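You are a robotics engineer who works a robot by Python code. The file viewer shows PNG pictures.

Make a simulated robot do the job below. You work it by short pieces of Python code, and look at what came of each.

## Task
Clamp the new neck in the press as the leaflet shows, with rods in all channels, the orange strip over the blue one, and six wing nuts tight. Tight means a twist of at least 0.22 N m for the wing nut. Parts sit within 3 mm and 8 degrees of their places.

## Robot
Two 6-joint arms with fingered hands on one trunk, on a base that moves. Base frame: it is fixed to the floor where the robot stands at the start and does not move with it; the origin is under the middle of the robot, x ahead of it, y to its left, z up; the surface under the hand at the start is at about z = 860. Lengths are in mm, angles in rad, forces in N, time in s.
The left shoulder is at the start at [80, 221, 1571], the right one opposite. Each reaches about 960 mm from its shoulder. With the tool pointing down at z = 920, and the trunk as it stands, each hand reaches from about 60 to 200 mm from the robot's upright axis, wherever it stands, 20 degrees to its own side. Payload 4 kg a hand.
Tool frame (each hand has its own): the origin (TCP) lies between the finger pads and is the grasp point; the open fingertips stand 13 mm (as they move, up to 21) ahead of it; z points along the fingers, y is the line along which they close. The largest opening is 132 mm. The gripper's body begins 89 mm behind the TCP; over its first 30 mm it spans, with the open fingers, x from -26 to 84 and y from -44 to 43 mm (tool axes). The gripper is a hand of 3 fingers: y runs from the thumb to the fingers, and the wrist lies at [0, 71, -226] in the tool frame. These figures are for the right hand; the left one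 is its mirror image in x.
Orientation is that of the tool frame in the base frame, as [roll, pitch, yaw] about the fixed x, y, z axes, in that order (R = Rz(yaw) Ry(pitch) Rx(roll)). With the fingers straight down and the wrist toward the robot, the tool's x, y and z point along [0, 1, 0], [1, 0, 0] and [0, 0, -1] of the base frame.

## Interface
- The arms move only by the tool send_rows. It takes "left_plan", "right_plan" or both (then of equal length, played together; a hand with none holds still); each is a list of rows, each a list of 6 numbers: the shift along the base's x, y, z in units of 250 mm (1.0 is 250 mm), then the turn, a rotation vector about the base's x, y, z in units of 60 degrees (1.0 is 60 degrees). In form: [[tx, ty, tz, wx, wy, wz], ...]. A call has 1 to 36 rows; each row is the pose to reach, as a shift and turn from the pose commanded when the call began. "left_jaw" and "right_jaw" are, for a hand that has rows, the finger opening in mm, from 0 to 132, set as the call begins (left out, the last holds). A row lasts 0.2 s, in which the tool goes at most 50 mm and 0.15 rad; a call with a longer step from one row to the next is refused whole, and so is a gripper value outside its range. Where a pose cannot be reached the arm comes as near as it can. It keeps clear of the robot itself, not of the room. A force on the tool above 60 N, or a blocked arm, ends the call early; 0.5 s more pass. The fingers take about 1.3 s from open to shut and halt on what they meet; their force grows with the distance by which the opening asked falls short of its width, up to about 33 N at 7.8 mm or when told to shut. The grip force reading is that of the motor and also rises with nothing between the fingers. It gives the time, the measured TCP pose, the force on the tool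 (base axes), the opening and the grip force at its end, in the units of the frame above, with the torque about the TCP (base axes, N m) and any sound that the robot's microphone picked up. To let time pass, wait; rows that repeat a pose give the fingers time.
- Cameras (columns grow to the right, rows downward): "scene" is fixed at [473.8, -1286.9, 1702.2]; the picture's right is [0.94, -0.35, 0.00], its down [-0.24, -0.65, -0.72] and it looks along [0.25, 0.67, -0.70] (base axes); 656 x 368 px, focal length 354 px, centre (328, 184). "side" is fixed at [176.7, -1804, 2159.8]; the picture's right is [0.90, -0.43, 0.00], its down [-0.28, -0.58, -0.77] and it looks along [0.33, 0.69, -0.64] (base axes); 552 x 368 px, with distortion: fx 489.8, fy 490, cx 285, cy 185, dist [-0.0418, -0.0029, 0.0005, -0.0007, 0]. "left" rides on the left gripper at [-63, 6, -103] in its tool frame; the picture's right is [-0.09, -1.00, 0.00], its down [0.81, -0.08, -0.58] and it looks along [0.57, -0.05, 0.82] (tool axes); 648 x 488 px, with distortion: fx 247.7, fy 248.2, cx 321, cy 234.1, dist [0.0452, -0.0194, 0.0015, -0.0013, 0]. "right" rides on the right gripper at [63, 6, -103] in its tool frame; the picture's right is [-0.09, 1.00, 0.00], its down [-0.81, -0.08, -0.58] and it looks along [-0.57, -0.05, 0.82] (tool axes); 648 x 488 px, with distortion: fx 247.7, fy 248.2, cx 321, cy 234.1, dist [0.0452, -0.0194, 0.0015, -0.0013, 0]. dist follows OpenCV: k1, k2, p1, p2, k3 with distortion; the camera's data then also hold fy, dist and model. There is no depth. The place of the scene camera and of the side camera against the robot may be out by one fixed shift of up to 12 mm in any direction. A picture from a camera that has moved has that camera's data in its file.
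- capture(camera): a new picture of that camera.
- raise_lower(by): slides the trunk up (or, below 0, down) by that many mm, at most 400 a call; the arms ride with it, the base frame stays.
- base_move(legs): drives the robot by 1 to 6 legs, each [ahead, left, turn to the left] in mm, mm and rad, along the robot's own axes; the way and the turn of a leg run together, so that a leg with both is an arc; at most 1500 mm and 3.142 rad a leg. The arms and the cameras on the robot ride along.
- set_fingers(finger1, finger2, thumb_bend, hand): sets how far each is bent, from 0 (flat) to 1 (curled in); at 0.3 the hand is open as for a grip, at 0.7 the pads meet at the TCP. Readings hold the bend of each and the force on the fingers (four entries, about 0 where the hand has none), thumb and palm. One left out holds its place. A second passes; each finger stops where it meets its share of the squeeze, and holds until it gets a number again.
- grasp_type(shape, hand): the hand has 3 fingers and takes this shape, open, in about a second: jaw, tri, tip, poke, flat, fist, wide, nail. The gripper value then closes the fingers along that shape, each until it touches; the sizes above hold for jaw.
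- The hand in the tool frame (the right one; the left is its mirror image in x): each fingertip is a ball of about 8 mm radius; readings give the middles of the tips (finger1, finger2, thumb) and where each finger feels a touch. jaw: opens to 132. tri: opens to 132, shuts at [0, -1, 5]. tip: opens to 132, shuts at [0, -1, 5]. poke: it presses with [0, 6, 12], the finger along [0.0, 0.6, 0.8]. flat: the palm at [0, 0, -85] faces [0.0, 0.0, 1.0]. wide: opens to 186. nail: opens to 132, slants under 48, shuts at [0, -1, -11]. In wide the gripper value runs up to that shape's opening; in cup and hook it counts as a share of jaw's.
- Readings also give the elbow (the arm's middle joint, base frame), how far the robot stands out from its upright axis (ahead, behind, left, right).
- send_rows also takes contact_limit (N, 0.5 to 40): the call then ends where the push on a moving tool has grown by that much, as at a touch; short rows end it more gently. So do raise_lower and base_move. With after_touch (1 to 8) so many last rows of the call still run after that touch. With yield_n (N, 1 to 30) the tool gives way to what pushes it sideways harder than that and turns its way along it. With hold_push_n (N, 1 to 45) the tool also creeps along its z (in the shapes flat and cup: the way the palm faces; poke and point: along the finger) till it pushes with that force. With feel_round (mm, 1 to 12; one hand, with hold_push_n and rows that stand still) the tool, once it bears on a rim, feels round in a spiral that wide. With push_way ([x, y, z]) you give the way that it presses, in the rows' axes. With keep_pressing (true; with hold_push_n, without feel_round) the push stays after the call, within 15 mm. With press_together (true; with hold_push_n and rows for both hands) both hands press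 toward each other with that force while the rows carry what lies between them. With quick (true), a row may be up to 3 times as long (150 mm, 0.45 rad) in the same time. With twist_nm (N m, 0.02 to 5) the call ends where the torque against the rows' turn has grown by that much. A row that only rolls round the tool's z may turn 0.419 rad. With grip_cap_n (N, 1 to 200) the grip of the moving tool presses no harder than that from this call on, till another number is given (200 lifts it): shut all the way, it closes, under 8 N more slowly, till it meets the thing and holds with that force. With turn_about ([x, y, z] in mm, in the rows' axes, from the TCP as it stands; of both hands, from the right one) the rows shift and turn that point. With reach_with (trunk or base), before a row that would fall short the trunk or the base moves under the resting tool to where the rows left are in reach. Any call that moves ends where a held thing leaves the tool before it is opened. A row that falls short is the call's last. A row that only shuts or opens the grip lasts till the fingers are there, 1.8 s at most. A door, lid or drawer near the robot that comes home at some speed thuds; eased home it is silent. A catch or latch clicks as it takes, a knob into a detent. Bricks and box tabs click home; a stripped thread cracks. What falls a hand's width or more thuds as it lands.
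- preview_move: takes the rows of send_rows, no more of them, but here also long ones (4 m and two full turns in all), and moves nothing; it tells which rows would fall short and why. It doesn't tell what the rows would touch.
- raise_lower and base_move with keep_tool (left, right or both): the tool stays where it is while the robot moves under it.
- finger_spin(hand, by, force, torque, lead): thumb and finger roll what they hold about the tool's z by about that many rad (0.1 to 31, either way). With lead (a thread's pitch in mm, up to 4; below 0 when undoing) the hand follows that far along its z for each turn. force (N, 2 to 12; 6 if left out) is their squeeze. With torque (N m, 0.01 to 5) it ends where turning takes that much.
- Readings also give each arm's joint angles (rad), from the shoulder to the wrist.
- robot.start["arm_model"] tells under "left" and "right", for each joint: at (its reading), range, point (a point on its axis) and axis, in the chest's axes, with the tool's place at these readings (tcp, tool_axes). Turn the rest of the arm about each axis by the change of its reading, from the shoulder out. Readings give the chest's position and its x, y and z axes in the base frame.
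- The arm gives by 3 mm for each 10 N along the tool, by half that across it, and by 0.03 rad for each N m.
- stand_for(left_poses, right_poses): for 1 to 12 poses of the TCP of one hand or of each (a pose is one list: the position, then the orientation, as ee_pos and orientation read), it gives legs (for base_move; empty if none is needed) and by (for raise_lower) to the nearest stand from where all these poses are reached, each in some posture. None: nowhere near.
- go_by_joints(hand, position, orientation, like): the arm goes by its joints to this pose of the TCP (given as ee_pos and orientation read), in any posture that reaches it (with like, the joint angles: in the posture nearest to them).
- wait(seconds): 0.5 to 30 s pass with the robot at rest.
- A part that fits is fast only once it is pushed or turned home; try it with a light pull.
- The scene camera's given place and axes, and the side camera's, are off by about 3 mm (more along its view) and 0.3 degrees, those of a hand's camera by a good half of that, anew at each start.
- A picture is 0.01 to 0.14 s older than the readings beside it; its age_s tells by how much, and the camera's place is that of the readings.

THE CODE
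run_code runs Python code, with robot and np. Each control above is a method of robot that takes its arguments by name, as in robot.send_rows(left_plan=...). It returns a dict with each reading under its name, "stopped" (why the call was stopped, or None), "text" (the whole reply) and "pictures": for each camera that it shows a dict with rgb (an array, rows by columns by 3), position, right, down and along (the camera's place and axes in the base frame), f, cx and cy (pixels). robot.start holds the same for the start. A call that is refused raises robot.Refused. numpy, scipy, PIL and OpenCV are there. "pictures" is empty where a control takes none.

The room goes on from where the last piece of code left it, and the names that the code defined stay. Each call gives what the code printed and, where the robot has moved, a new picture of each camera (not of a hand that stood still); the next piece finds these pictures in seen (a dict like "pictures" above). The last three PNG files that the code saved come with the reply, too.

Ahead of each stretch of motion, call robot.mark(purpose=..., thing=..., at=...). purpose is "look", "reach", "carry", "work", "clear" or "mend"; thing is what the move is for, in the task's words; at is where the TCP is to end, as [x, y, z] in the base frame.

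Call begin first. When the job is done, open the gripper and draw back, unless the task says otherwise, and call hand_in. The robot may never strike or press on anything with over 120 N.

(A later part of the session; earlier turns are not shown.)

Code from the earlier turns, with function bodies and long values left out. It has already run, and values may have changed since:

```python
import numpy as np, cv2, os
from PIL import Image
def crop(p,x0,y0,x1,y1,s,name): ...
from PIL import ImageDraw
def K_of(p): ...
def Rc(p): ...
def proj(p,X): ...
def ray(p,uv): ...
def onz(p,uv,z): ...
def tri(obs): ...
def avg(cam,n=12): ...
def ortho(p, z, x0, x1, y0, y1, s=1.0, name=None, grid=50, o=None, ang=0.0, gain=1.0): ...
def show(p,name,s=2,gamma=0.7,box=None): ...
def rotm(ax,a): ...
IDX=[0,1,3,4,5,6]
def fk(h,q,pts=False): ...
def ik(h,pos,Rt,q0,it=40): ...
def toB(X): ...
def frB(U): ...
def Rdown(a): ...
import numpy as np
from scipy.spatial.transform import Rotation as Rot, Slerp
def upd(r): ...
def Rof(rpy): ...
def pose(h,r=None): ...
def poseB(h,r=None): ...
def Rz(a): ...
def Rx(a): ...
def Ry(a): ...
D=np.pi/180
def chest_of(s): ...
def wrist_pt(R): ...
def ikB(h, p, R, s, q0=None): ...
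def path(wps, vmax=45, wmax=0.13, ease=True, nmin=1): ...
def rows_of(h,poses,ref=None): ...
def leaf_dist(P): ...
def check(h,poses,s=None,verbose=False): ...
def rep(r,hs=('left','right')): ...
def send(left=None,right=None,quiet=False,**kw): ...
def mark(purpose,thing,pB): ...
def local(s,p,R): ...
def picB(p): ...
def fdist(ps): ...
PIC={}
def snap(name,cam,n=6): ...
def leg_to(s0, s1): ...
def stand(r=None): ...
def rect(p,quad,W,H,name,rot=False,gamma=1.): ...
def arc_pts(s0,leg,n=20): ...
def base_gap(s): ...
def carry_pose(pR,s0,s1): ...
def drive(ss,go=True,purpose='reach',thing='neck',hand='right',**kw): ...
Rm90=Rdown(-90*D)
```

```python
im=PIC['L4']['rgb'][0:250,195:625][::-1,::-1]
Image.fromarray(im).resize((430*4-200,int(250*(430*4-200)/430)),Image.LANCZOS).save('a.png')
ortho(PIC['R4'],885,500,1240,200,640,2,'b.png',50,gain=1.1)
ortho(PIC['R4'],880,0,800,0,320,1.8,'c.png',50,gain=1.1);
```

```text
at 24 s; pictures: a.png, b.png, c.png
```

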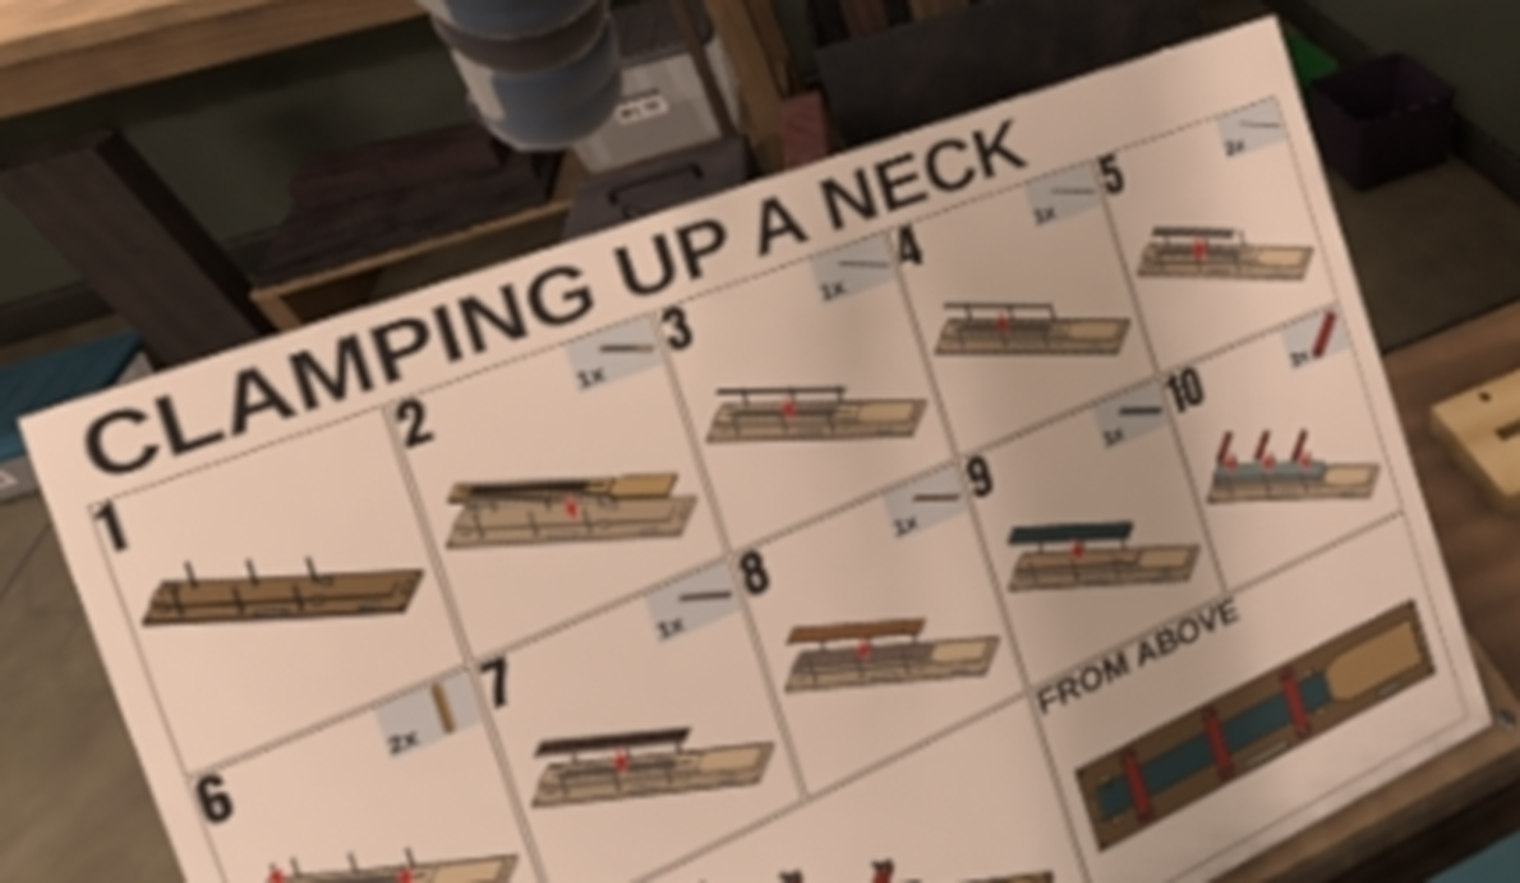

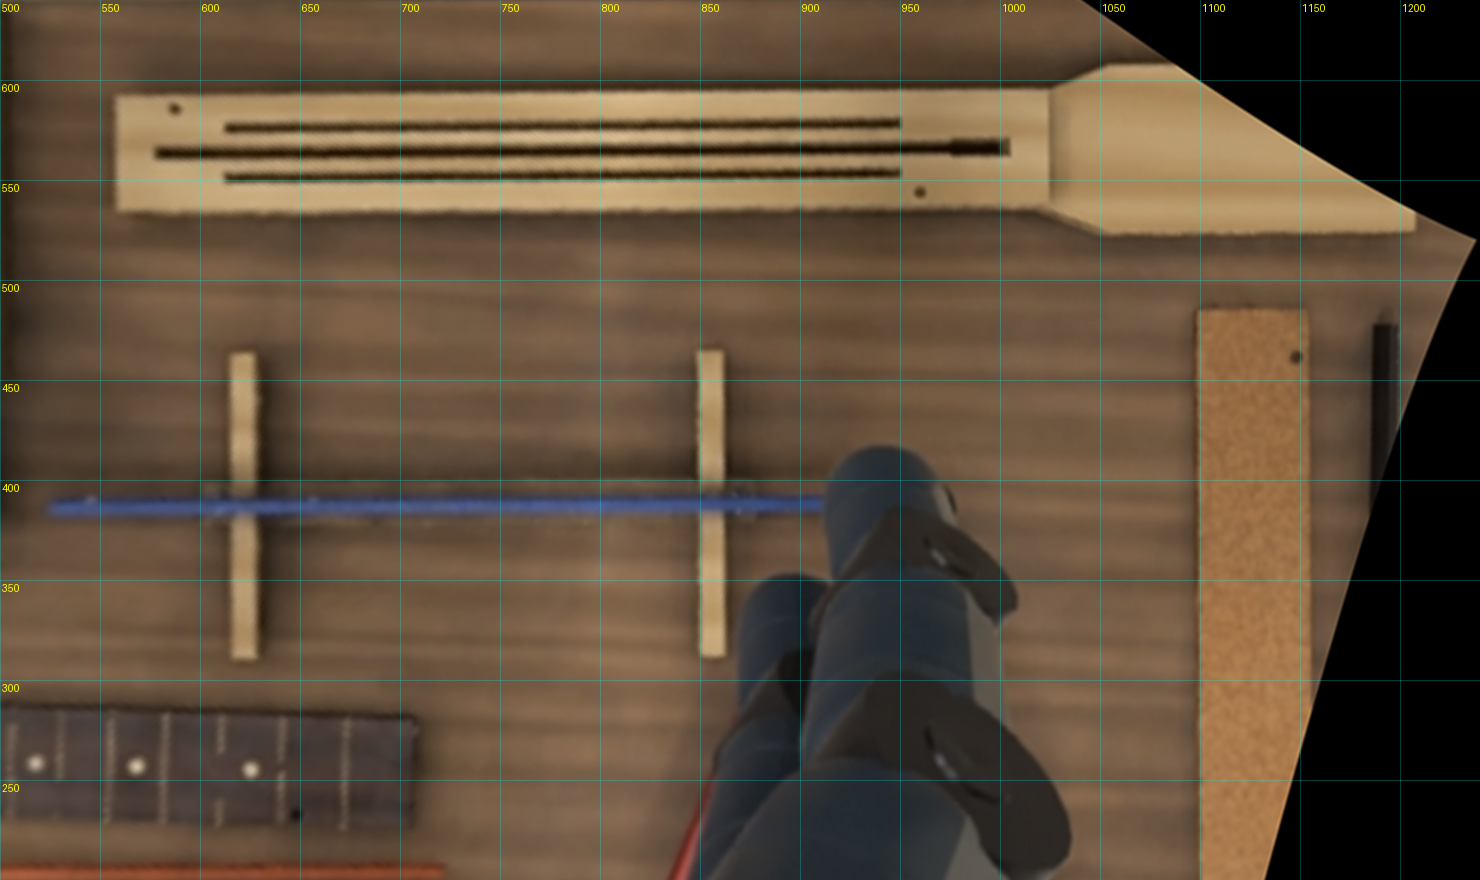

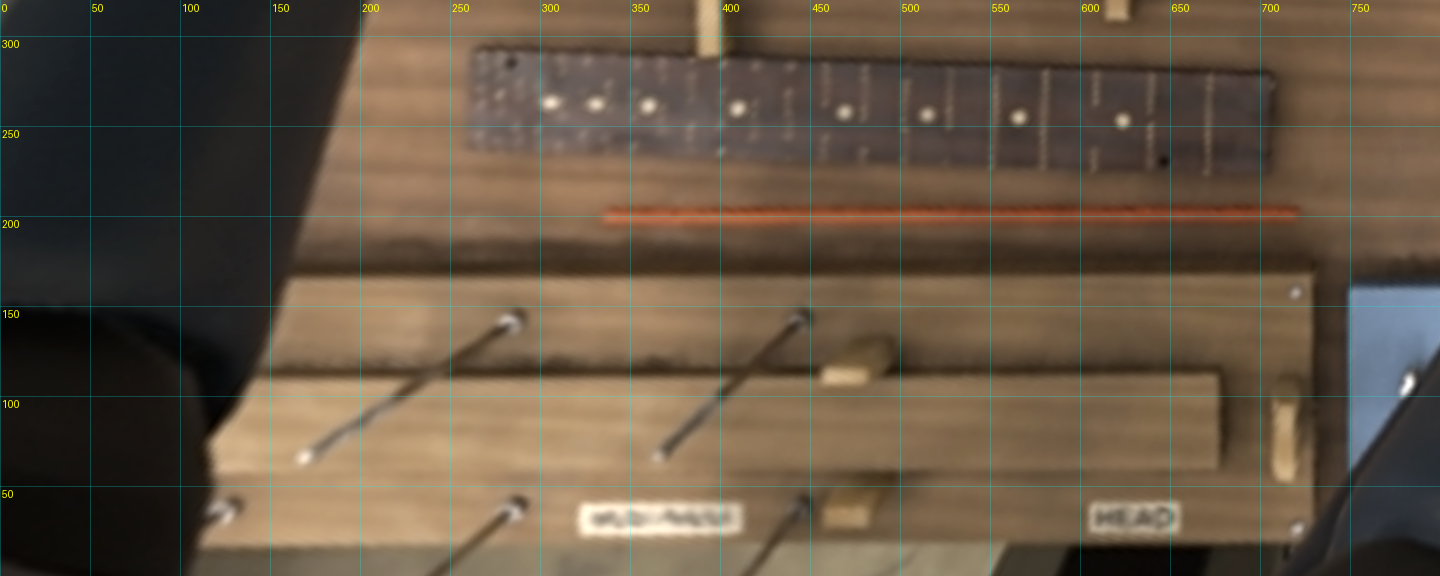

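```python
lib2=r'''
from scipy.optimize import least_squares
from scipy import ndimage as ndi
def patch(p,c,half,s=4,ex=(1,0,0),ey=(0,1,0),hy=None):
    hy=half if hy is None else hy
    a=np.arange(-half,half+1e-6,1/s); b=np.arange(hy,-hy-1e-6,-1/s); X,Y=np.meshgrid(a,b)
    W=np.array(c,float)+X[...,None]*np.array(ex,float)+Y[...,None]*np.array(ey,float)
    uv=proj(p,W).astype(np.float32)
    return cv2.remap(p['rgb'],uv[...,0],uv[...,1],cv2.INTER_CUBIC),W
def blob(p,c,rad,sign,search=7):
    # centre of a dark (sign -1) or bright (+1) round mark near c, in the plane z=c[2]
    im,W=patch(p,c,search+rad*3,4); g=im.astype(float).mean(2)*sign
    if (im.sum(2)==0).mean()>0.02: return None
    dog=ndi.gaussian_filter(g,rad*4*0.5)-ndi.gaussian_filter(g,rad*4*1.3)
    m=np.linalg.norm(W[...,:2]-np.array(c[:2]),axis=-1)<search
    i=np.unravel_index(np.argmax(np.where(m,dog,-1e9)),dog.shape); X=W[i]
    for k in range(4):
        d=np.linalg.norm(W[...,:2]-X[:2],axis=-1); ins=d<rad*1.45; ring=(d>rad*1.3)&(d<rad*1.8)
        bg=np.median(g[ring]); pk=np.percentile(g[ins],97); w=np.clip(g-bg-0.3*(pk-bg),0,None)*ins
        if w.sum()<=0: return None
        X=(W*w[...,None]).sum((0,1))/w.sum()
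    return X,pk-bg
def sheet(tiles,name,cols=10,sz=120):
    rows=(len(tiles)+cols-1)//cols; I=Image.new('RGB',(cols*sz,rows*sz)); Dr=ImageDraw.Draw(I)
    for i,(im,t) in enumerate(tiles):
        x,y=(i%cols)*sz,(i//cols)*sz; I.paste(Image.fromarray(im).resize((sz-2,sz-2),Image.BICUBIC),(x,y))
        Dr.line([(x+sz/2-5,y+sz/2-1),(x+sz/2+3,y+sz/2-1)],fill=(255,0,0)); Dr.line([(x+sz/2-1,y+sz/2-5),(x+sz/2-1,y+sz/2+3)],fill=(255,0,0)); Dr.text((x+2,y+2),t,fill=(0,255,255))
    I.save(name)
def corr(p,x):
    # x: shift (3, camera axes) and turn (3, camera axes)
    R=Rc(p); d=dict(p); d['position']=np.array(p['position'])+R.T@x[:3]
    Rn=(R.T@Rot.from_rotvec(x[3:6]).as_matrix()).T; d['right'],d['down'],d['along']=Rn; return d
'''
open('lib2.py','w').write(lib2); exec(lib2)
F={'nh1':([587,586.5,885],2.6,-1),'nh2':([959,544.5,885],2.6,-1),
'ps1':([38,152,879],3.5,1),'ps2':([38,21,879],3.5,1),'ps3':([719,156,879],3.5,1),'ps4':([719,25,879],3.5,1),
'ch1':([51,411,905],2.6,-1),'ch2':([420,370,905],2.6,-1),'ls1':([477,635,885],3.5,1),'ls2':([478,441,885],3.5,1)}
for i,(a,b) in enumerate([((289,247.5),(305,263)),((315,247),(331,262)),((344,246),(360,261)),((394,244.5),(409,259.5)),((453,242.5),(469,257.5)),((499,241),(515,256)),((550,239.5),(566,254.5)),((607.5,238),(624,252.5))]):
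    X,e=tri([(PIC['R3'],proj(PIC['R3'],list(a)+[880])),(PIC['R4'],proj(PIC['R4'],list(b)+[880]))]); print(X,e); F['d%d'%i]=(X,3.2,1)
OBS={}; tiles=[]
for n,(c,rad,sg) in F.items():
    for k in ['R0','R1','R2','R3','R4','L1','L2','L3','L4']:
        b=blob(PIC[k],c,rad,sg)
        if b is None or b[1]<12: continue
        OBS[n,k]=proj(PIC[k],b[0]); tiles.append((patch(PIC[k],b[0],12)[0],'%s %s %d'%(n,k,b[1])))
sheet(tiles,'a.png',12)
```

```text
[289.25 256.69 864.15] [0.56, 0.56]
[316.16 255.87 864.43] [0.73, 0.73]
[346.05 254.85 864.41] [0.74, 0.74]
[397.25 253.33 864.86] [0.39, 0.39]
[458.43 251.3  864.35] [0.77, 0.77]
[505.86 249.78 864.34] [0.77, 0.77]
[558.46 248.27 864.34] [0.78, 0.78]
[618.02 246.5  864.38] [1.14, 1.14]
at 24 s; pictures: a.png
```

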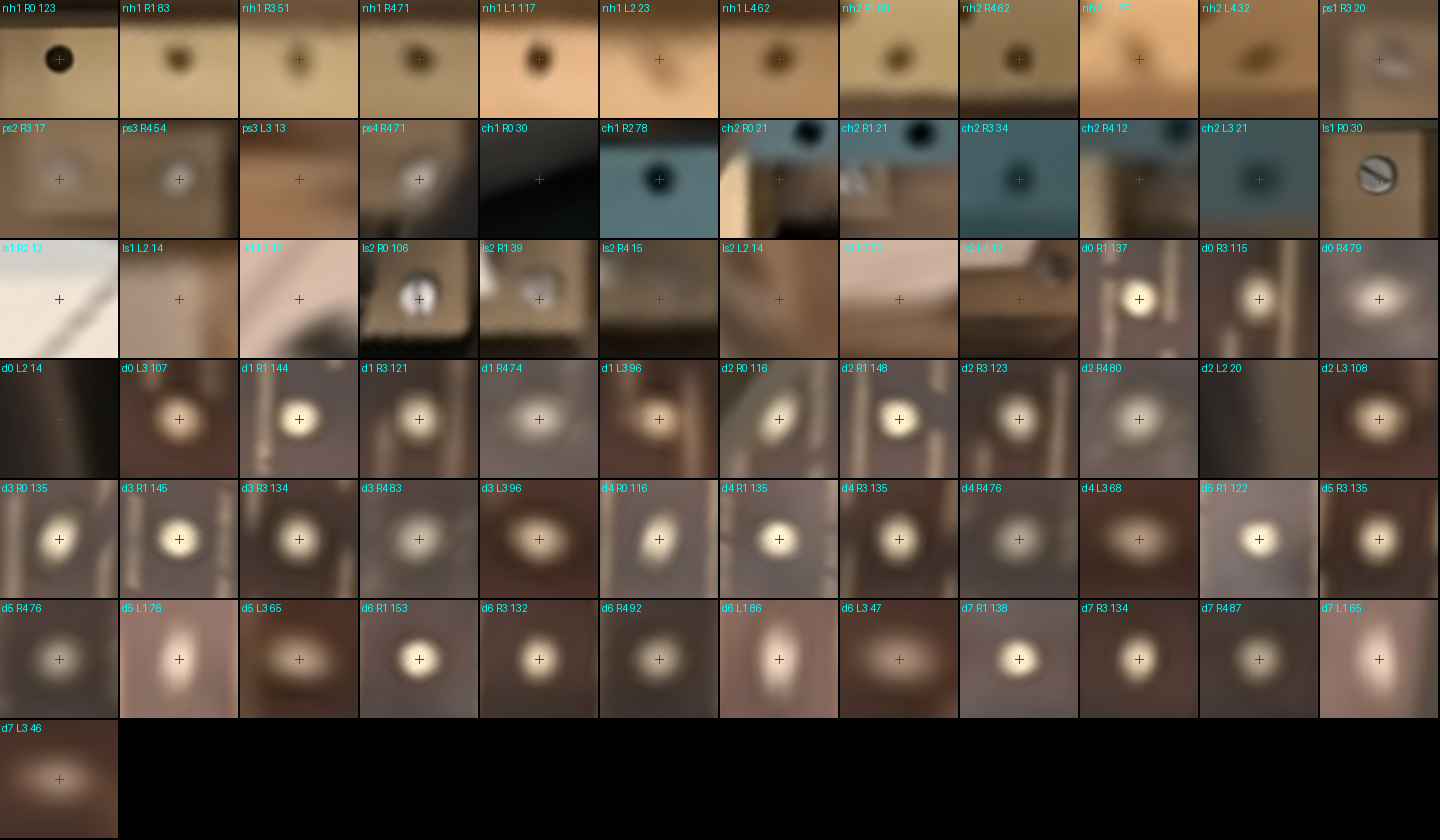

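```python
for key in list(OBS):
    n,k=key
    if n[:2] in('ps','ls') or n=='ch1' or k=='L2' or (n=='ch2' and k not in('R3','L3')) or key==('nh2','L1'): del OBS[key]
X,e=tri([(PIC[k],OBS['ch2',k]) for k in('R3','L3')]); print('ch2',X,e)
for k in ('R0','R1'):
    b=blob(PIC[k],X,2.6,-1); OBS['ch2',k]=proj(PIC[k],b[0])
MOUNT={'R':np.zeros(6),'L':np.zeros(6)}
def bundle(OBS,sp=0.3,sr=0.0008,su=0.25,extra=None):
    names=sorted({n for n,k in OBS}); pics=sorted({k for n,k in OBS})
    X0=np.array([tri([(PIC[k],uv) for (m,k),uv in OBS.items() if m==n])[0] for n in names])
    def unpack(x): return {'R':x[:6],'L':x[6:12]},x[12:12+6*len(pics)].reshape(-1,6),x[12+6*len(pics):].reshape(-1,3)
    def res(x,det=False):
        M,E,X=unpack(x); o=[]; dd={}
        for j,k in enumerate(pics):
            p=corr(PIC[k],M[k[0]]+E[j]); ids=[i for i,n in enumerate(names) if (n,k) in OBS]
            e=proj(p,X[ids])-np.array([OBS[names[i],k] for i in ids]); o.append(e.ravel()/su); dd[k]=np.abs(e).max()
        if det: return dd
        o.append(x[:12]/np.tile([1.5]*3+[.003]*3,2)); o.append((E/([sp]*3+[sr]*3)).ravel())
        if extra: o.append(extra(M))
        return np.concatenate(o)
    x0=np.r_[np.zeros(12+6*len(pics)),X0.ravel()]; sc=np.r_[np.tile([1]*3+[.002]*3,2+len(pics)),np.ones(X0.size)]
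    f=least_squares(res,x0,x_scale=sc,loss='soft_l1'); M,E,X=unpack(f.x); cov=np.linalg.inv(f.jac.T@f.jac); sd=np.sqrt(np.diag(cov))
    k6=np.array([1,1,1,1000,1000,1000])
    for i,c in enumerate('RL'): print(c,M[c]*k6,'sd',sd[6*i:6*i+6]*k6)
    dd=res(f.x,True)
    for j,k in enumerate(pics): print(k,E[j]*k6,'max px %.2f'%dd[k])
    print('cost',f.cost,'n',len(OBS)*2)
    return M,dict(zip(names,X))
M,PT=bundle(OBS)
for n in PT: print(n,PT[n])
```

```text
ch2 [425.94 370.39 897.64] [0.14, 0.14]
R [ 0.82  0.04 -1.41 -0.01 -1.8   1.16] sd [0.6  0.83 1.2  1.12 1.03 1.21]
L [ 0.22  0.62  1.35 -0.27  0.62  0.84] sd [1.   1.28 1.34 1.93 1.58 1.68]
L1 [ 0.07  0.16  0.15 -0.95  1.15 -0.34] max px 0.23
L3 [-0.01 -0.    0.01  0.06  0.03  0.02] max px 0.10
L4 [-0.05 -0.13 -0.11  0.72 -1.09  0.39] max px 0.13
R0 [ 0.01 -0.14  0.08  0.23  0.25 -0.41] max px 0.09
R1 [ 0.16  0.45 -0.04 -1.03  0.32  1.18] max px 0.11
R3 [-0.04 -0.07 -0.06  0.5  -0.33  0.08] max px 0.10
R4 [-0.08 -0.05 -0.02 -0.01 -0.37 -0.32] max px 0.13
cost 10.144734907064045 n 102
ch2 [427.34 371.27 898.22]
d0 [290.38 257.19 866.4 ]
d1 [316.79 256.37 866.4 ]
d2 [346.53 255.37 866.27]
d3 [397.85 253.79 866.23]
d4 [459.07 251.9  866.16]
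d5 [506.17 250.43 866.06]
d6 [559.   248.69 866.04]
d7 [618.35 246.87 866.1 ]
nh1 [586.04 587.24 882.61]
nh2 [961.27 544.64 881.92]
at 24 s; pictures: none, as the robot has not moved
```

```python
MOUNT.update(M)
def CP(k): return corr(PIC[k],MOUNT[k[0]]) if k[0] in 'RL' else PIC[k]
def t2(*a):
    X,e=tri([(CP(k),proj(PIC[k],pt)) for k,pt in a]); return X,e
print('stud tips',t2(('R3',[279,186,880]),('R4',[169,66,880])),t2(('R3',[473,186,880]),('R4',[366,67,880])))
print('stud foot',t2(('R3',[282,139,880]),('R4',[284,141,880])),t2(('R3',[441,141,880]),('R4',[444,143,880])))
print('guide top',t2(('R3',[491,137,880]),('R4',[469,111,880])),t2(('R3',[491,58,880]),('R4',[469,33,880])))
print('head corner',t2(('R1',[1051,610,885]),('R4',[1054,608,885])),t2(('R1',[1202,526,885]),('R4',[1207,525,885])))
print('truss end',t2(('R1',[524,386,885]),('R4',[524,385.5,885])),t2(('R0',[522.5,390,885]),('R4',[524,385.5,885])))
def stack(ks,z,x0,x1,y0,y1,s,name,grid=20,gain=1.2):
    ims=[]
    for k in ks:
        ortho(CP(k),z,x0,x1,y0,y1,s,'t.tmp.bmp',grid,gain=gain); ims.append(np.array(Image.open('t.tmp.bmp')))
    Image.fromarray(np.concatenate(ims,0)).save(name)
stack(['R3','R4','L3'],888,10,750,10,170,2,'a.png')
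stack(['R3','R4','L3'],910,10,750,10,170,2,'b.png')
stack(['R1','R4','L1'],882,540,1230,510,630,2.2,'c.png')
```

```text
stud tips (array([281.9 , 140.42, 973.9 ]), [0.14, 0.14]) (array([441.64, 140.39, 972.42]), [0.53, 0.53])
stud foot (array([281.98, 139.9 , 879.42]), [0.52, 0.52]) (array([442.07, 141.59, 878.81]), [0.13, 0.13])
guide top (array([482.85, 127.41, 903.76]), [0.21, 0.21]) (array([482.65,  52.19, 903.25]), [0.11, 0.11])
head corner (array([1058.13,  609.9 ,  879.27]), [0.6, 0.6]) (array([1214.3 ,  525.11,  877.2 ]), [0.04, 0.04])
truss end (array([523.55, 385.6 , 885.28]), [0.01, 0.01]) (array([522.51, 385.28, 882.82]), [0.25, 0.25])
at 24 s; pictures: a.png, b.png, c.png
```

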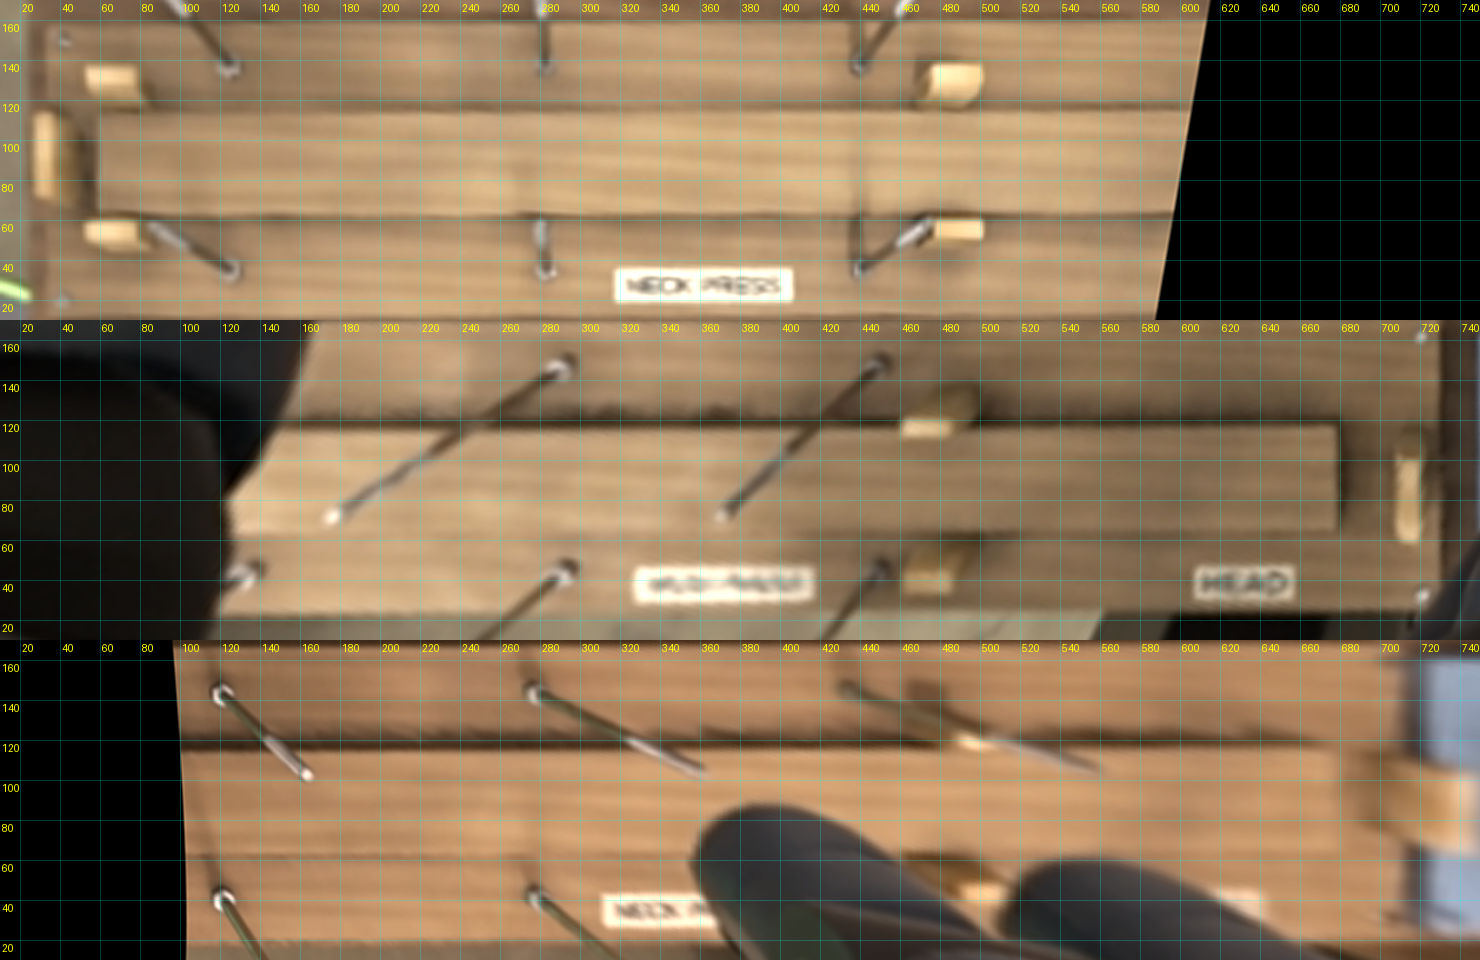

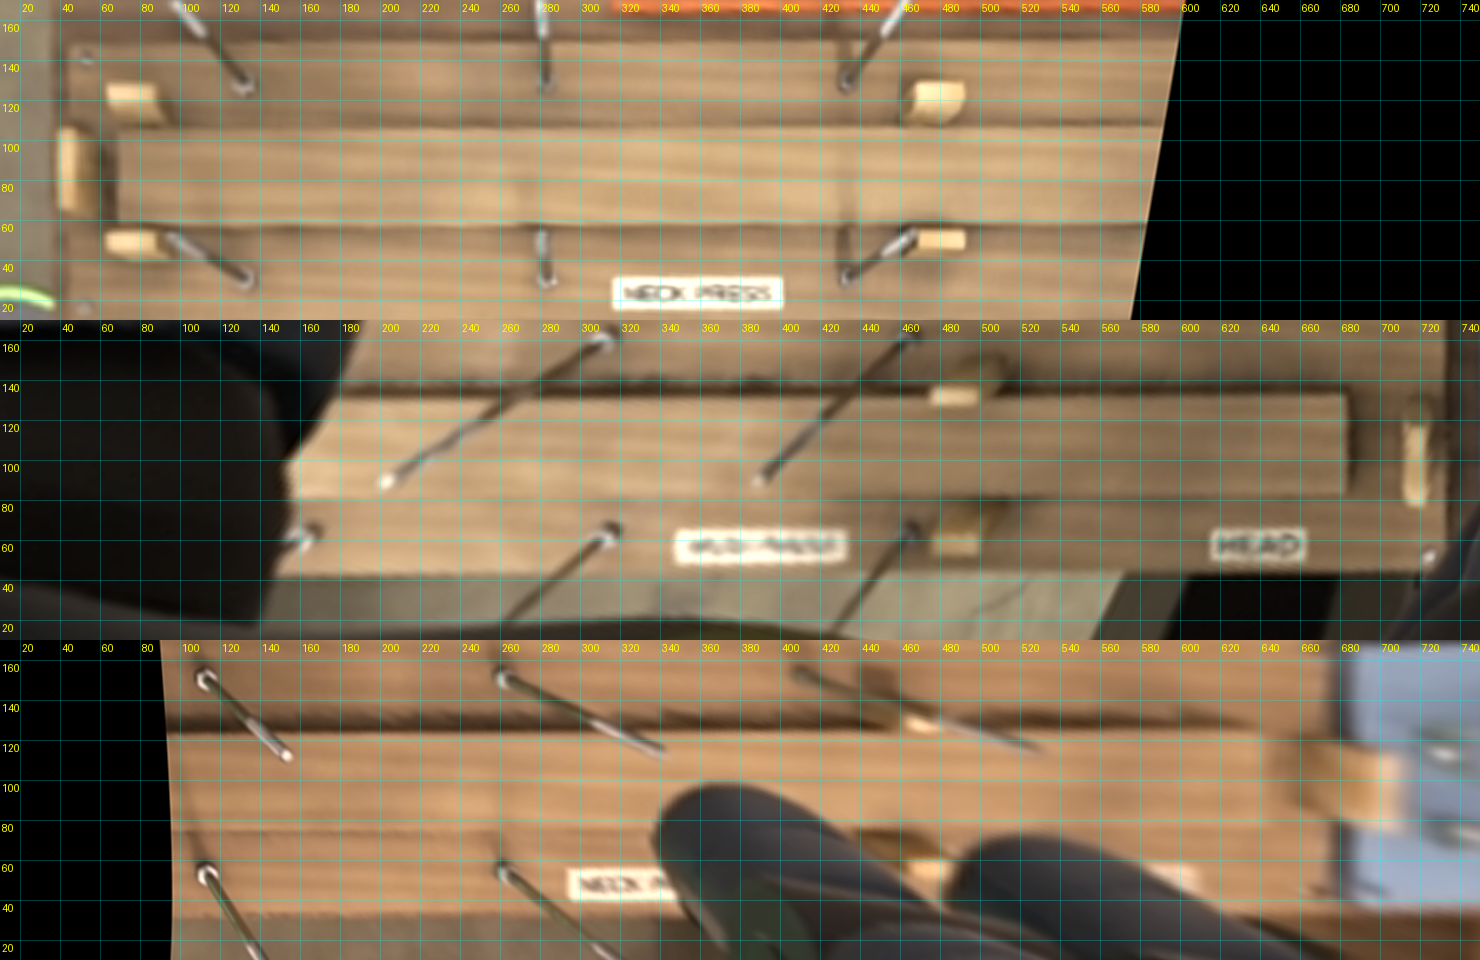

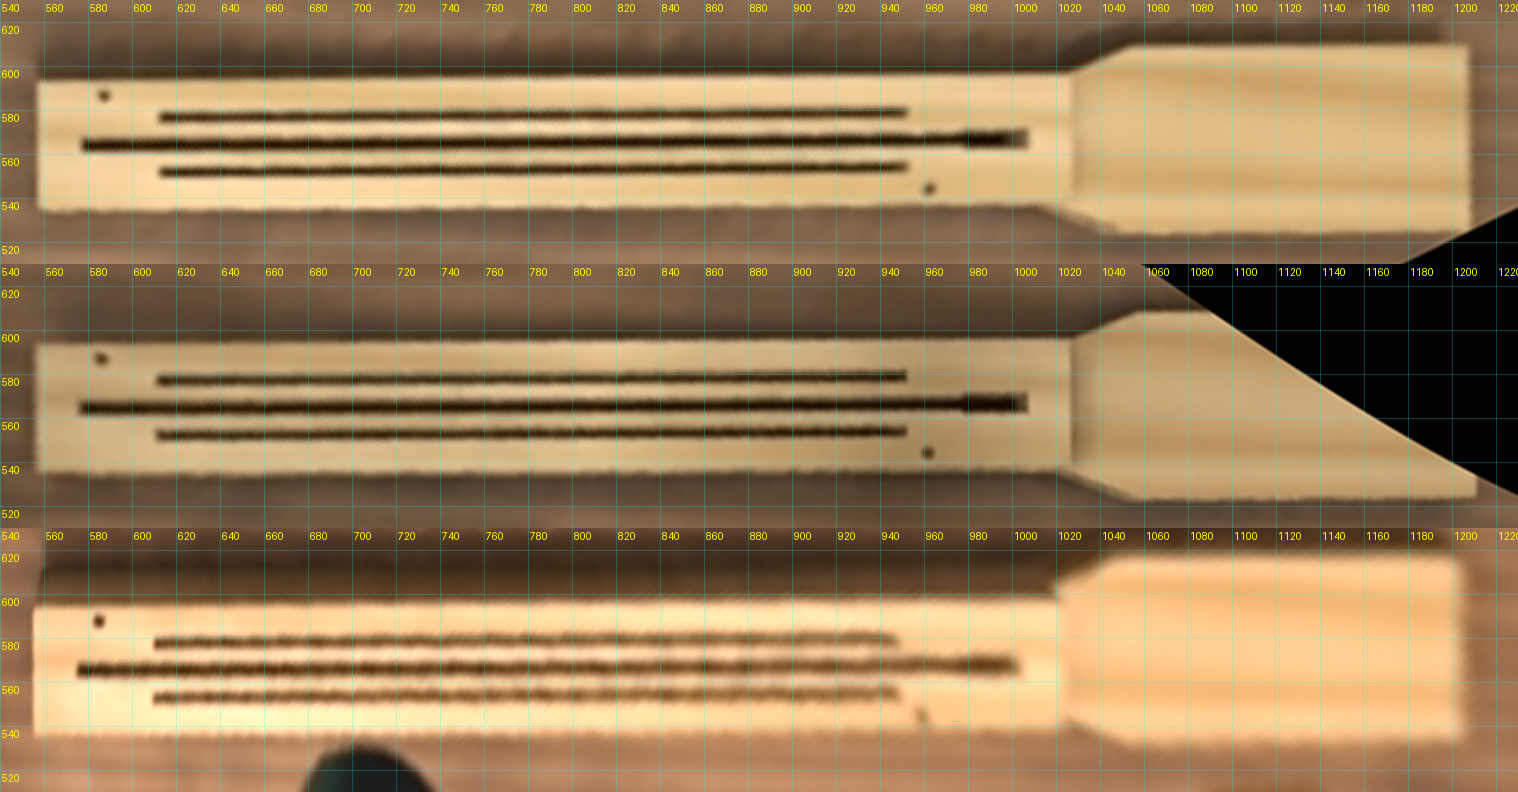

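```python
s=stand()
pl=path([poseB('left'),local(s,[480,220,s[3]-370],Ry(-25*D)@Rdown(-115*D))],nmin=12)
Rn=Rdown(-89.65*D)
pr=path([poseB('right'),(np.array([894,535,1180.]),Rn)],nmin=12)
check('left',pl);check('right',pr)
s2=s-[0,0,0,170]
check('left',[(pl[-1][0]-[0,0,170],pl[-1][1])],s2); check('right',[(pr[-1][0]-[0,0,170],Rn),(np.array([894,566,884.]),Rn)],s2,True)
mark('reach','neck',[894,566,884])
r=send(pl,pr,right_jaw=86,quiet=True)
r=upd(robot.raise_lower(by=-170)); rep(r); print(r['right_fingertips'],r['right_joint angles'],ikB('right',*poseB('right'),stand())[0])
snap('R5','right')
```

```text
left 12 rows: joint margin 0.19, stretch left 286, leaflet gap 177, arm lowest z 1125, max dq 0.05
right 12 rows: joint margin 0.09, stretch left 96, leaflet gap 263, arm lowest z 1183, max dq 0.09
left 1 rows: joint margin 0.19, stretch left 382, leaflet gap 172, arm lowest z 955, max dq 0.00
0 [ 894.  535. 1010.] [ 0.22  0.7   1.26  0.16 -1.28  2.91] mg 0.09 slack 96 leaf 377 low 1070
1 [894. 566. 884.] [ 0.21  0.78  0.73  0.19 -0.85  2.84] mg 0.17 slack 24 leaf 374 low 1058
right 2 rows: joint margin 0.09, stretch left 24, leaflet gap 374, arm lowest z 1058, max dq 0.52
left p [ 320.58  283.63 1032.2 ] yaw -23.51 z [   2.  423. -906.] F [0.19 0.58 0.  ] T [ 0.01 -0.04  0.  ] w 131.8 gf 0.0
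right p [ 893.17  535.64 1010.  ] yaw -89.51 z [    2.    -2. -1000.] F [ 0.04 -0.36 -0.2 ] T [-0.    0.01  0.02] w 85.2 gf 0.1
stand [ 535.63 -197.68   89.57 1399.5 ] t 29.4
[[11.8, 51.0, 4.0], [-12.1, 51.5, 5.8], [-0.4, -51.9, 3.5]] [0.225, 0.691, 0.0, 1.286, 0.159, -1.297, 2.911] [ 0.22  0.7   0.    1.26  0.16 -1.28  2.91]
at 29 s; pictures: scene, right, left, side
```

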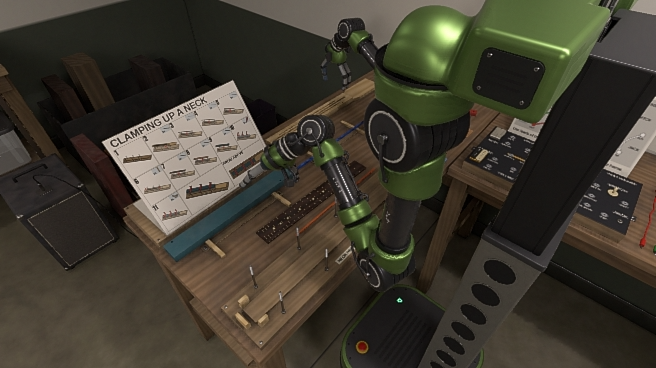

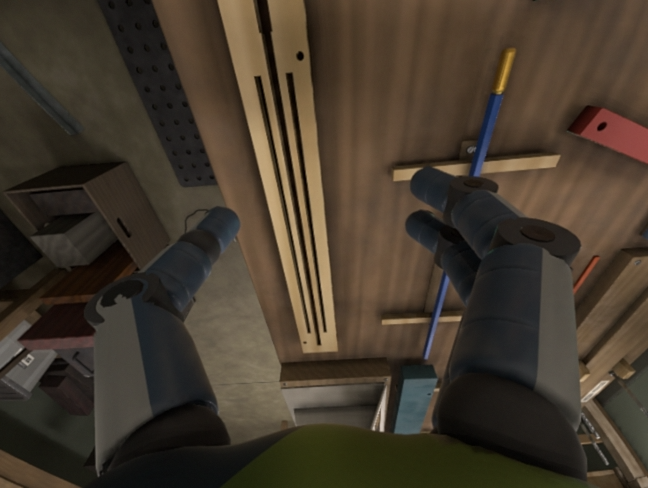

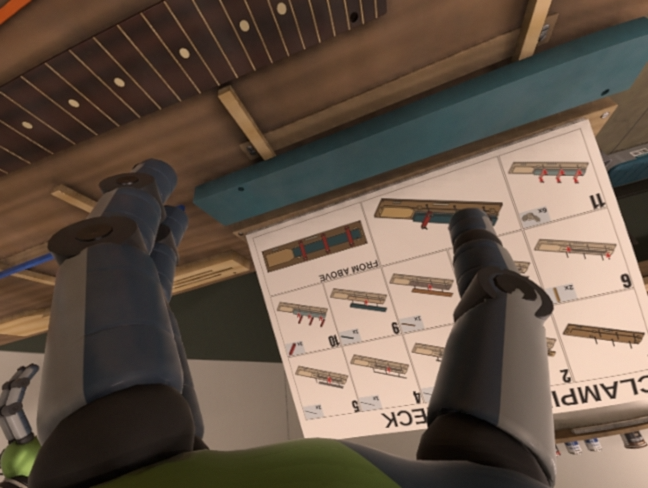

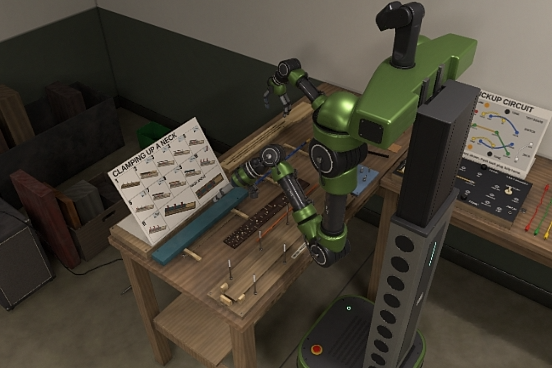

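```python
snap('L5','left')
lib3=r'''
def addobs(k,names,pts=None,th=25,search=5):
    tiles=[]
    for n in names:
        c=(pts or PT)[n]; rad,sg=(3.2,1) if n[0]=='d' else (2.6,-1)
        b=blob(CP(k),c,rad,sg,search)
        if b is None or b[1]<th: continue
        OBS[n,k]=proj(CP(k),b[0]); tiles.append((patch(CP(k),b[0],12)[0],'%s %s %d'%(n,k,b[1]))); print(n,k,b[0]-c,round(b[1]))
    return tiles
def profile(p,a,b,half,n=1,s=8,ch=None,lin=False):
    # mean cross profile between points a and b (same z or not); returns offsets (to the left of a->b) and values
    a=np.array(a,float);b=np.array(b,float); d=b-a; L=np.linalg.norm(d); e=np.cross([0,0,1],d); e/=np.linalg.norm(e)
    t=np.linspace(0,1,max(3,int(L*2))); o=np.arange(-half,half+1e-6,1/s)
    W=a+t[:,None,None]*d+o[None,:,None]*e; uv=proj(p,W).astype(np.float32)
    im=cv2.remap(p['rgb'].astype(np.float32),uv[...,0],uv[...,1],cv2.INTER_CUBIC)
    if lin: im=255*(np.clip(im,0,255)/255)**2.2
    v=im.mean(0); return o,(v.mean(1) if ch is None else v@np.array(ch,float))
def edge(o,v,x0,sign,w=2.0):
    # subpixel place of the steepest rising (sign 1) or falling edge near x0
    g=ndi.gaussian_filter1d(np.gradient(v,o),1.5)*sign; m=np.abs(o-x0)<w
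    i=np.argmax(np.where(m,g,-1e9)); pk=g[i]
    if pk<=0: return np.nan,0
    l=i
    while l>0 and g[l-1]>0.25*pk and g[l-1]<=g[l]*1.05: l-=1
    r=i
    while r<len(g)-1 and g[r+1]>0.25*pk and g[r+1]<=g[r]*1.05: r+=1
    ww=g[l:r+1]-0.25*pk; return float((o[l:r+1]*ww).sum()/ww.sum()),float(pk)
'''
open('lib3.py','w').write(lib3); exec(lib3)
PT['ch1']=np.array([52,412,898.])
tl=addobs('R5',['nh1','nh2'])+addobs('L5',['d2','d3','d4','d5','d6','d0','d1','ch1','ch2'],search=6)+addobs('R2',['ch1','ch2'],search=8)
sheet(tl,'b.png',12)
M,PT=bundle(OBS); MOUNT.update(M)
for n in PT: print(n,PT[n])
stack(['R5'],882,700,1020,360,610,4.5,'a.png')
for u in (970,940,900,850,800,700):
    vc=564.6+(u-576)*0.0055
    o,v=profile(CP('R5'),[u-6,vc,882],[u+6,vc,882],36)
    print(u,np.round([vc+edge(o,v,x,sg,2.5)[0] for x,sg in [(-29,1),(-15,-1),(-10,1),(-3.3,-1),(3.3,1),(10,-1),(15,1),(29,-1)]],2))
```

```text
nh1 R5 [ 1.68 -0.57 -0.  ] 72
nh2 R5 [-0.3  -1.16  0.  ] 89
d3 L5 [-0.74  0.55  0.  ] 120
d4 L5 [-0.39  0.41 -0.  ] 117
d5 L5 [-0.02  0.42 -0.  ] 115
ch1 L5 [-3.6   4.84  0.  ] 62
ch2 L5 [-0.71  1.02 -0.  ] 33
ch1 R2 [0.42 3.24 0.  ] 77
R [ 0.52  0.59 -2.26 -0.15 -1.43  2.08] sd [0.5  0.76 1.14 1.05 1.   1.01]
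L [-0.15  0.21  1.45 -1.66 -0.14  1.43] sd [0.77 1.   0.88 1.49 1.24 1.56]
L1 [ 0.1   0.18  0.16 -1.78  1.19 -0.43] max px 0.14
L3 [ 0.09 -0.03  0.01  0.16  0.53  0.14] max px 0.10
L4 [-0.01 -0.12 -0.13  0.64 -1.04  0.42] max px 0.27
L5 [-0.23  0.    0.01 -0.03 -0.6  -0.04] max px 0.08
R0 [ 0.01 -0.13  0.13  0.27  0.16 -0.34] max px 0.11
R1 [ 0.19  0.19 -0.05 -0.35  0.35  1.31] max px 0.16
R2 [ 0.11 -0.01 -0.04  0.07  0.42  0.11] max px 0.14
R3 [-0.07 -0.03 -0.07  0.31 -0.5   0.05] max px 0.14
R4 [-0.09 -0.05  0.06 -0.06 -0.63 -0.12] max px 0.25
R5 [-0.1   0.06 -0.07 -0.25 -0.02 -0.3 ] max px 0.11
cost 13.984557801003838 n 118
ch1 [ 51.49 415.27 899.31]
ch2 [426.91 371.08 899.04]
d0 [289.92 257.13 867.4 ]
d1 [316.32 256.28 867.38]
d2 [346.04 255.26 867.2 ]
d3 [397.31 253.72 867.2 ]
d4 [458.59 251.66 867.07]
d5 [505.78 250.14 866.95]
d6 [558.54 248.35 866.88]
d7 [617.88 246.48 866.96]
nh1 [586.05 587.14 883.03]
nh2 [960.95 543.83 882.84]
970 [536.89    nan 555.79 562.9  569.85 574.5  582.04 595.47]
940 [536.63 551.2  556.31 562.84 569.75 576.23 581.42 595.32]
900 [536.57 550.96 555.92 562.78 569.53 576.13 581.24 595.22]
850 [536.13 550.8  555.57 562.61 568.88 575.96 581.08 595.07]
800 [536.01 550.81 554.87 562.42 568.55 575.68 580.79 594.98]
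700 [535.74 550.37 554.74 562.16 567.7  575.25 580.04 594.61]
at 29 s; pictures: b.png, a.png
```

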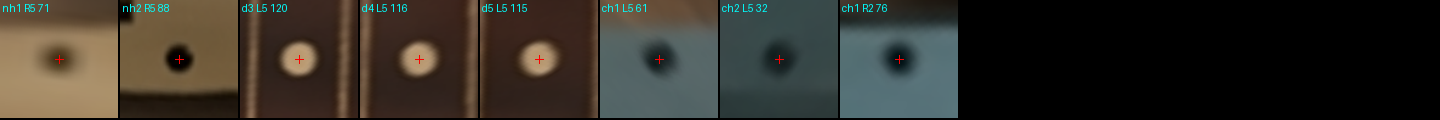

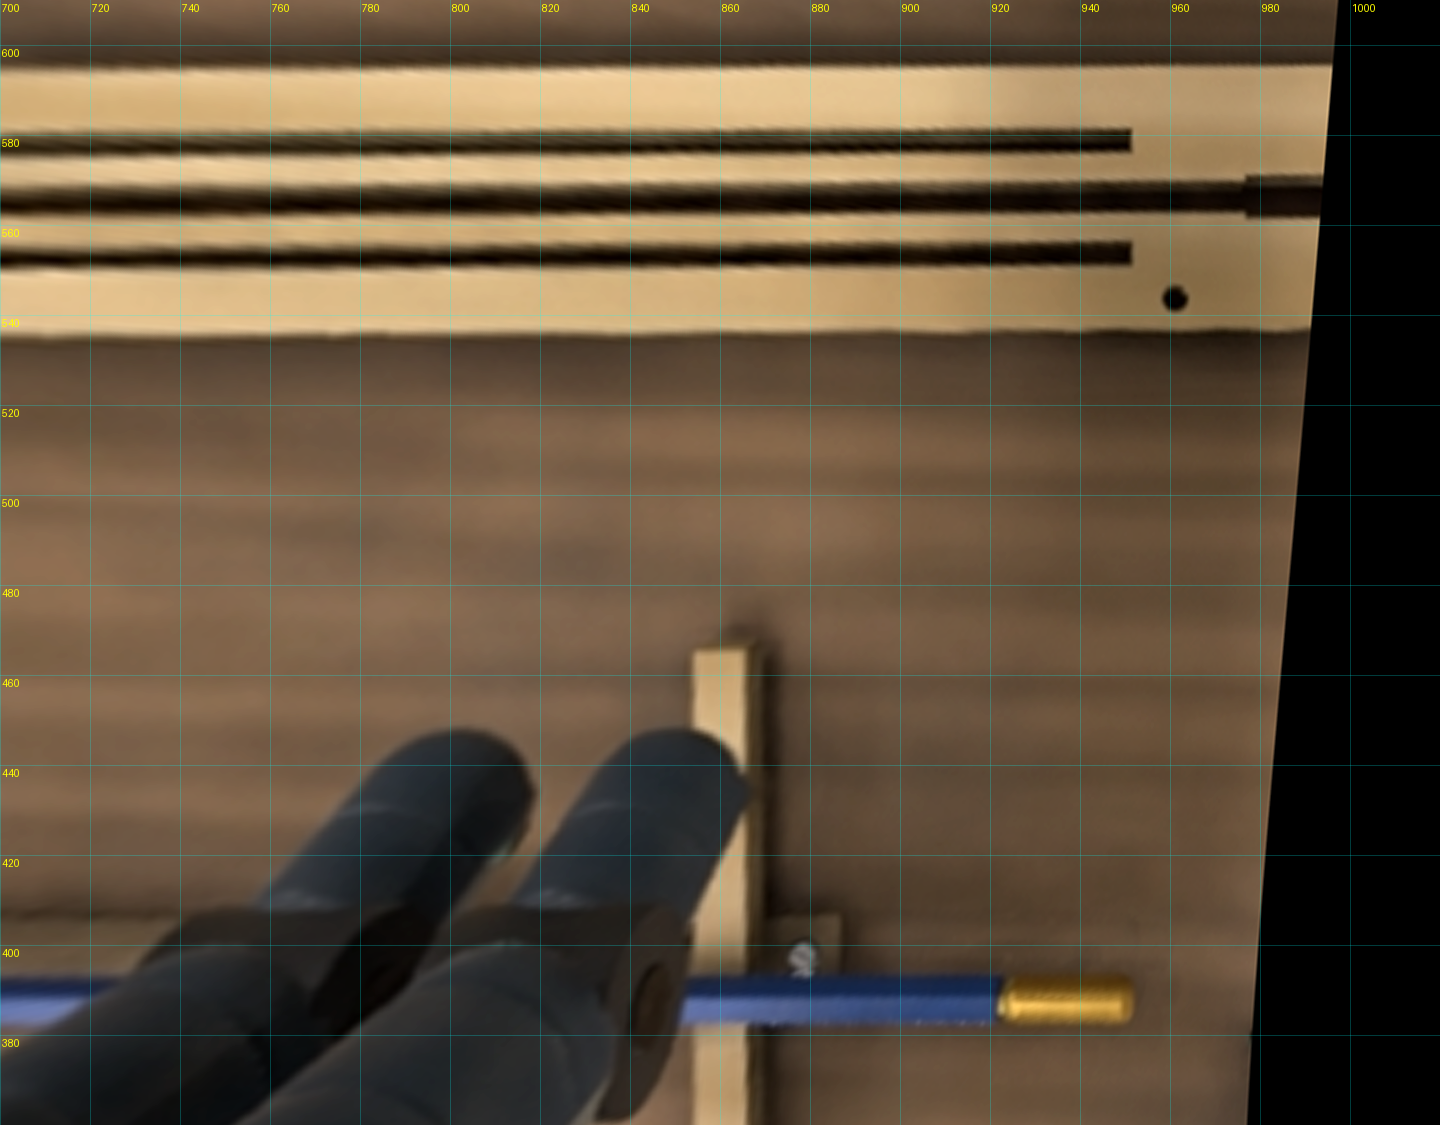

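```python
Rn=Rdown(-89.77*D); g=np.array([894,565.9,877.])
pr=path([poseB('right'),(g+[0,0,45],Rn),(g,Rn)],vmax=30); check('right',pr)
r=send(right=pr)
r=send(right=[(g,Rn)],right_jaw=0); print(r['right_fingertips'],r['right_finger forces'])
mark('carry','neck',[386,90,903])
p,R=poseB('right'); r=send(right=[(p+[0,0,k],R) for k in (3,8,14,18,18,18)]); print(r['text'][-300:])
snap('R6','right')
```

```text
right 7 rows: joint margin 0.10, stretch left 22, leaflet gap 374, arm lowest z 1051, max dq 0.10
right p [894.73 566.78 876.4 ] yaw -89.97 z [    0.    -2. -1000.] F [-0.28 -0.31  0.7 ] T [ 0.03 -0.01  0.04] w 85.2 gf 0.0
stand [ 535.69 -197.14   89.57 1399.5 ] t 31.3
right p [894.38 565.49 876.4 ] yaw -89.97 z [   -0.     1. -1000.] F [ 0.75 -0.29  0.6 ] T [-0.03 -0.05 -0.03] w 68.0 gf 0.1
stand [ 535.69 -197.14   89.57 1399.5 ] t 32.1
[[12.2, 43.0, 4.5], [-12.0, 42.8, 5.2], [0.0, -41.9, 3.9]] [0.0, 0.1, 0.0, 0.1, 0.0, 0.0]
right p [893.28 564.49 896.3 ] yaw -89.97 z [   -0.     1. -1000.] F [ 0.23 -1.48  3.1 ] T [-0.   -0.01  0.03] w 9.0 gf 0.0
stand [ 535.45 -197.59   89.58 1399.6 ] t 34.0
about the tool's z of: [0.0, -0.873]
trunk travel left (down, up): [-653.0, 187.0]
robot x, y, heading: [991.0, -884.0, 2.058]
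stands out: [824.0, 290.0, 307.0, 442.0]
chest position: [990.4, -881.6, 1399.6]
chest axes: [[-0.4645, 0.8856, -0.0023], [-0.8856, -0.4645, 0.0003], [-0.0008, 0.0022, 1.0]]
at 34 s; pictures: scene, right, side
```

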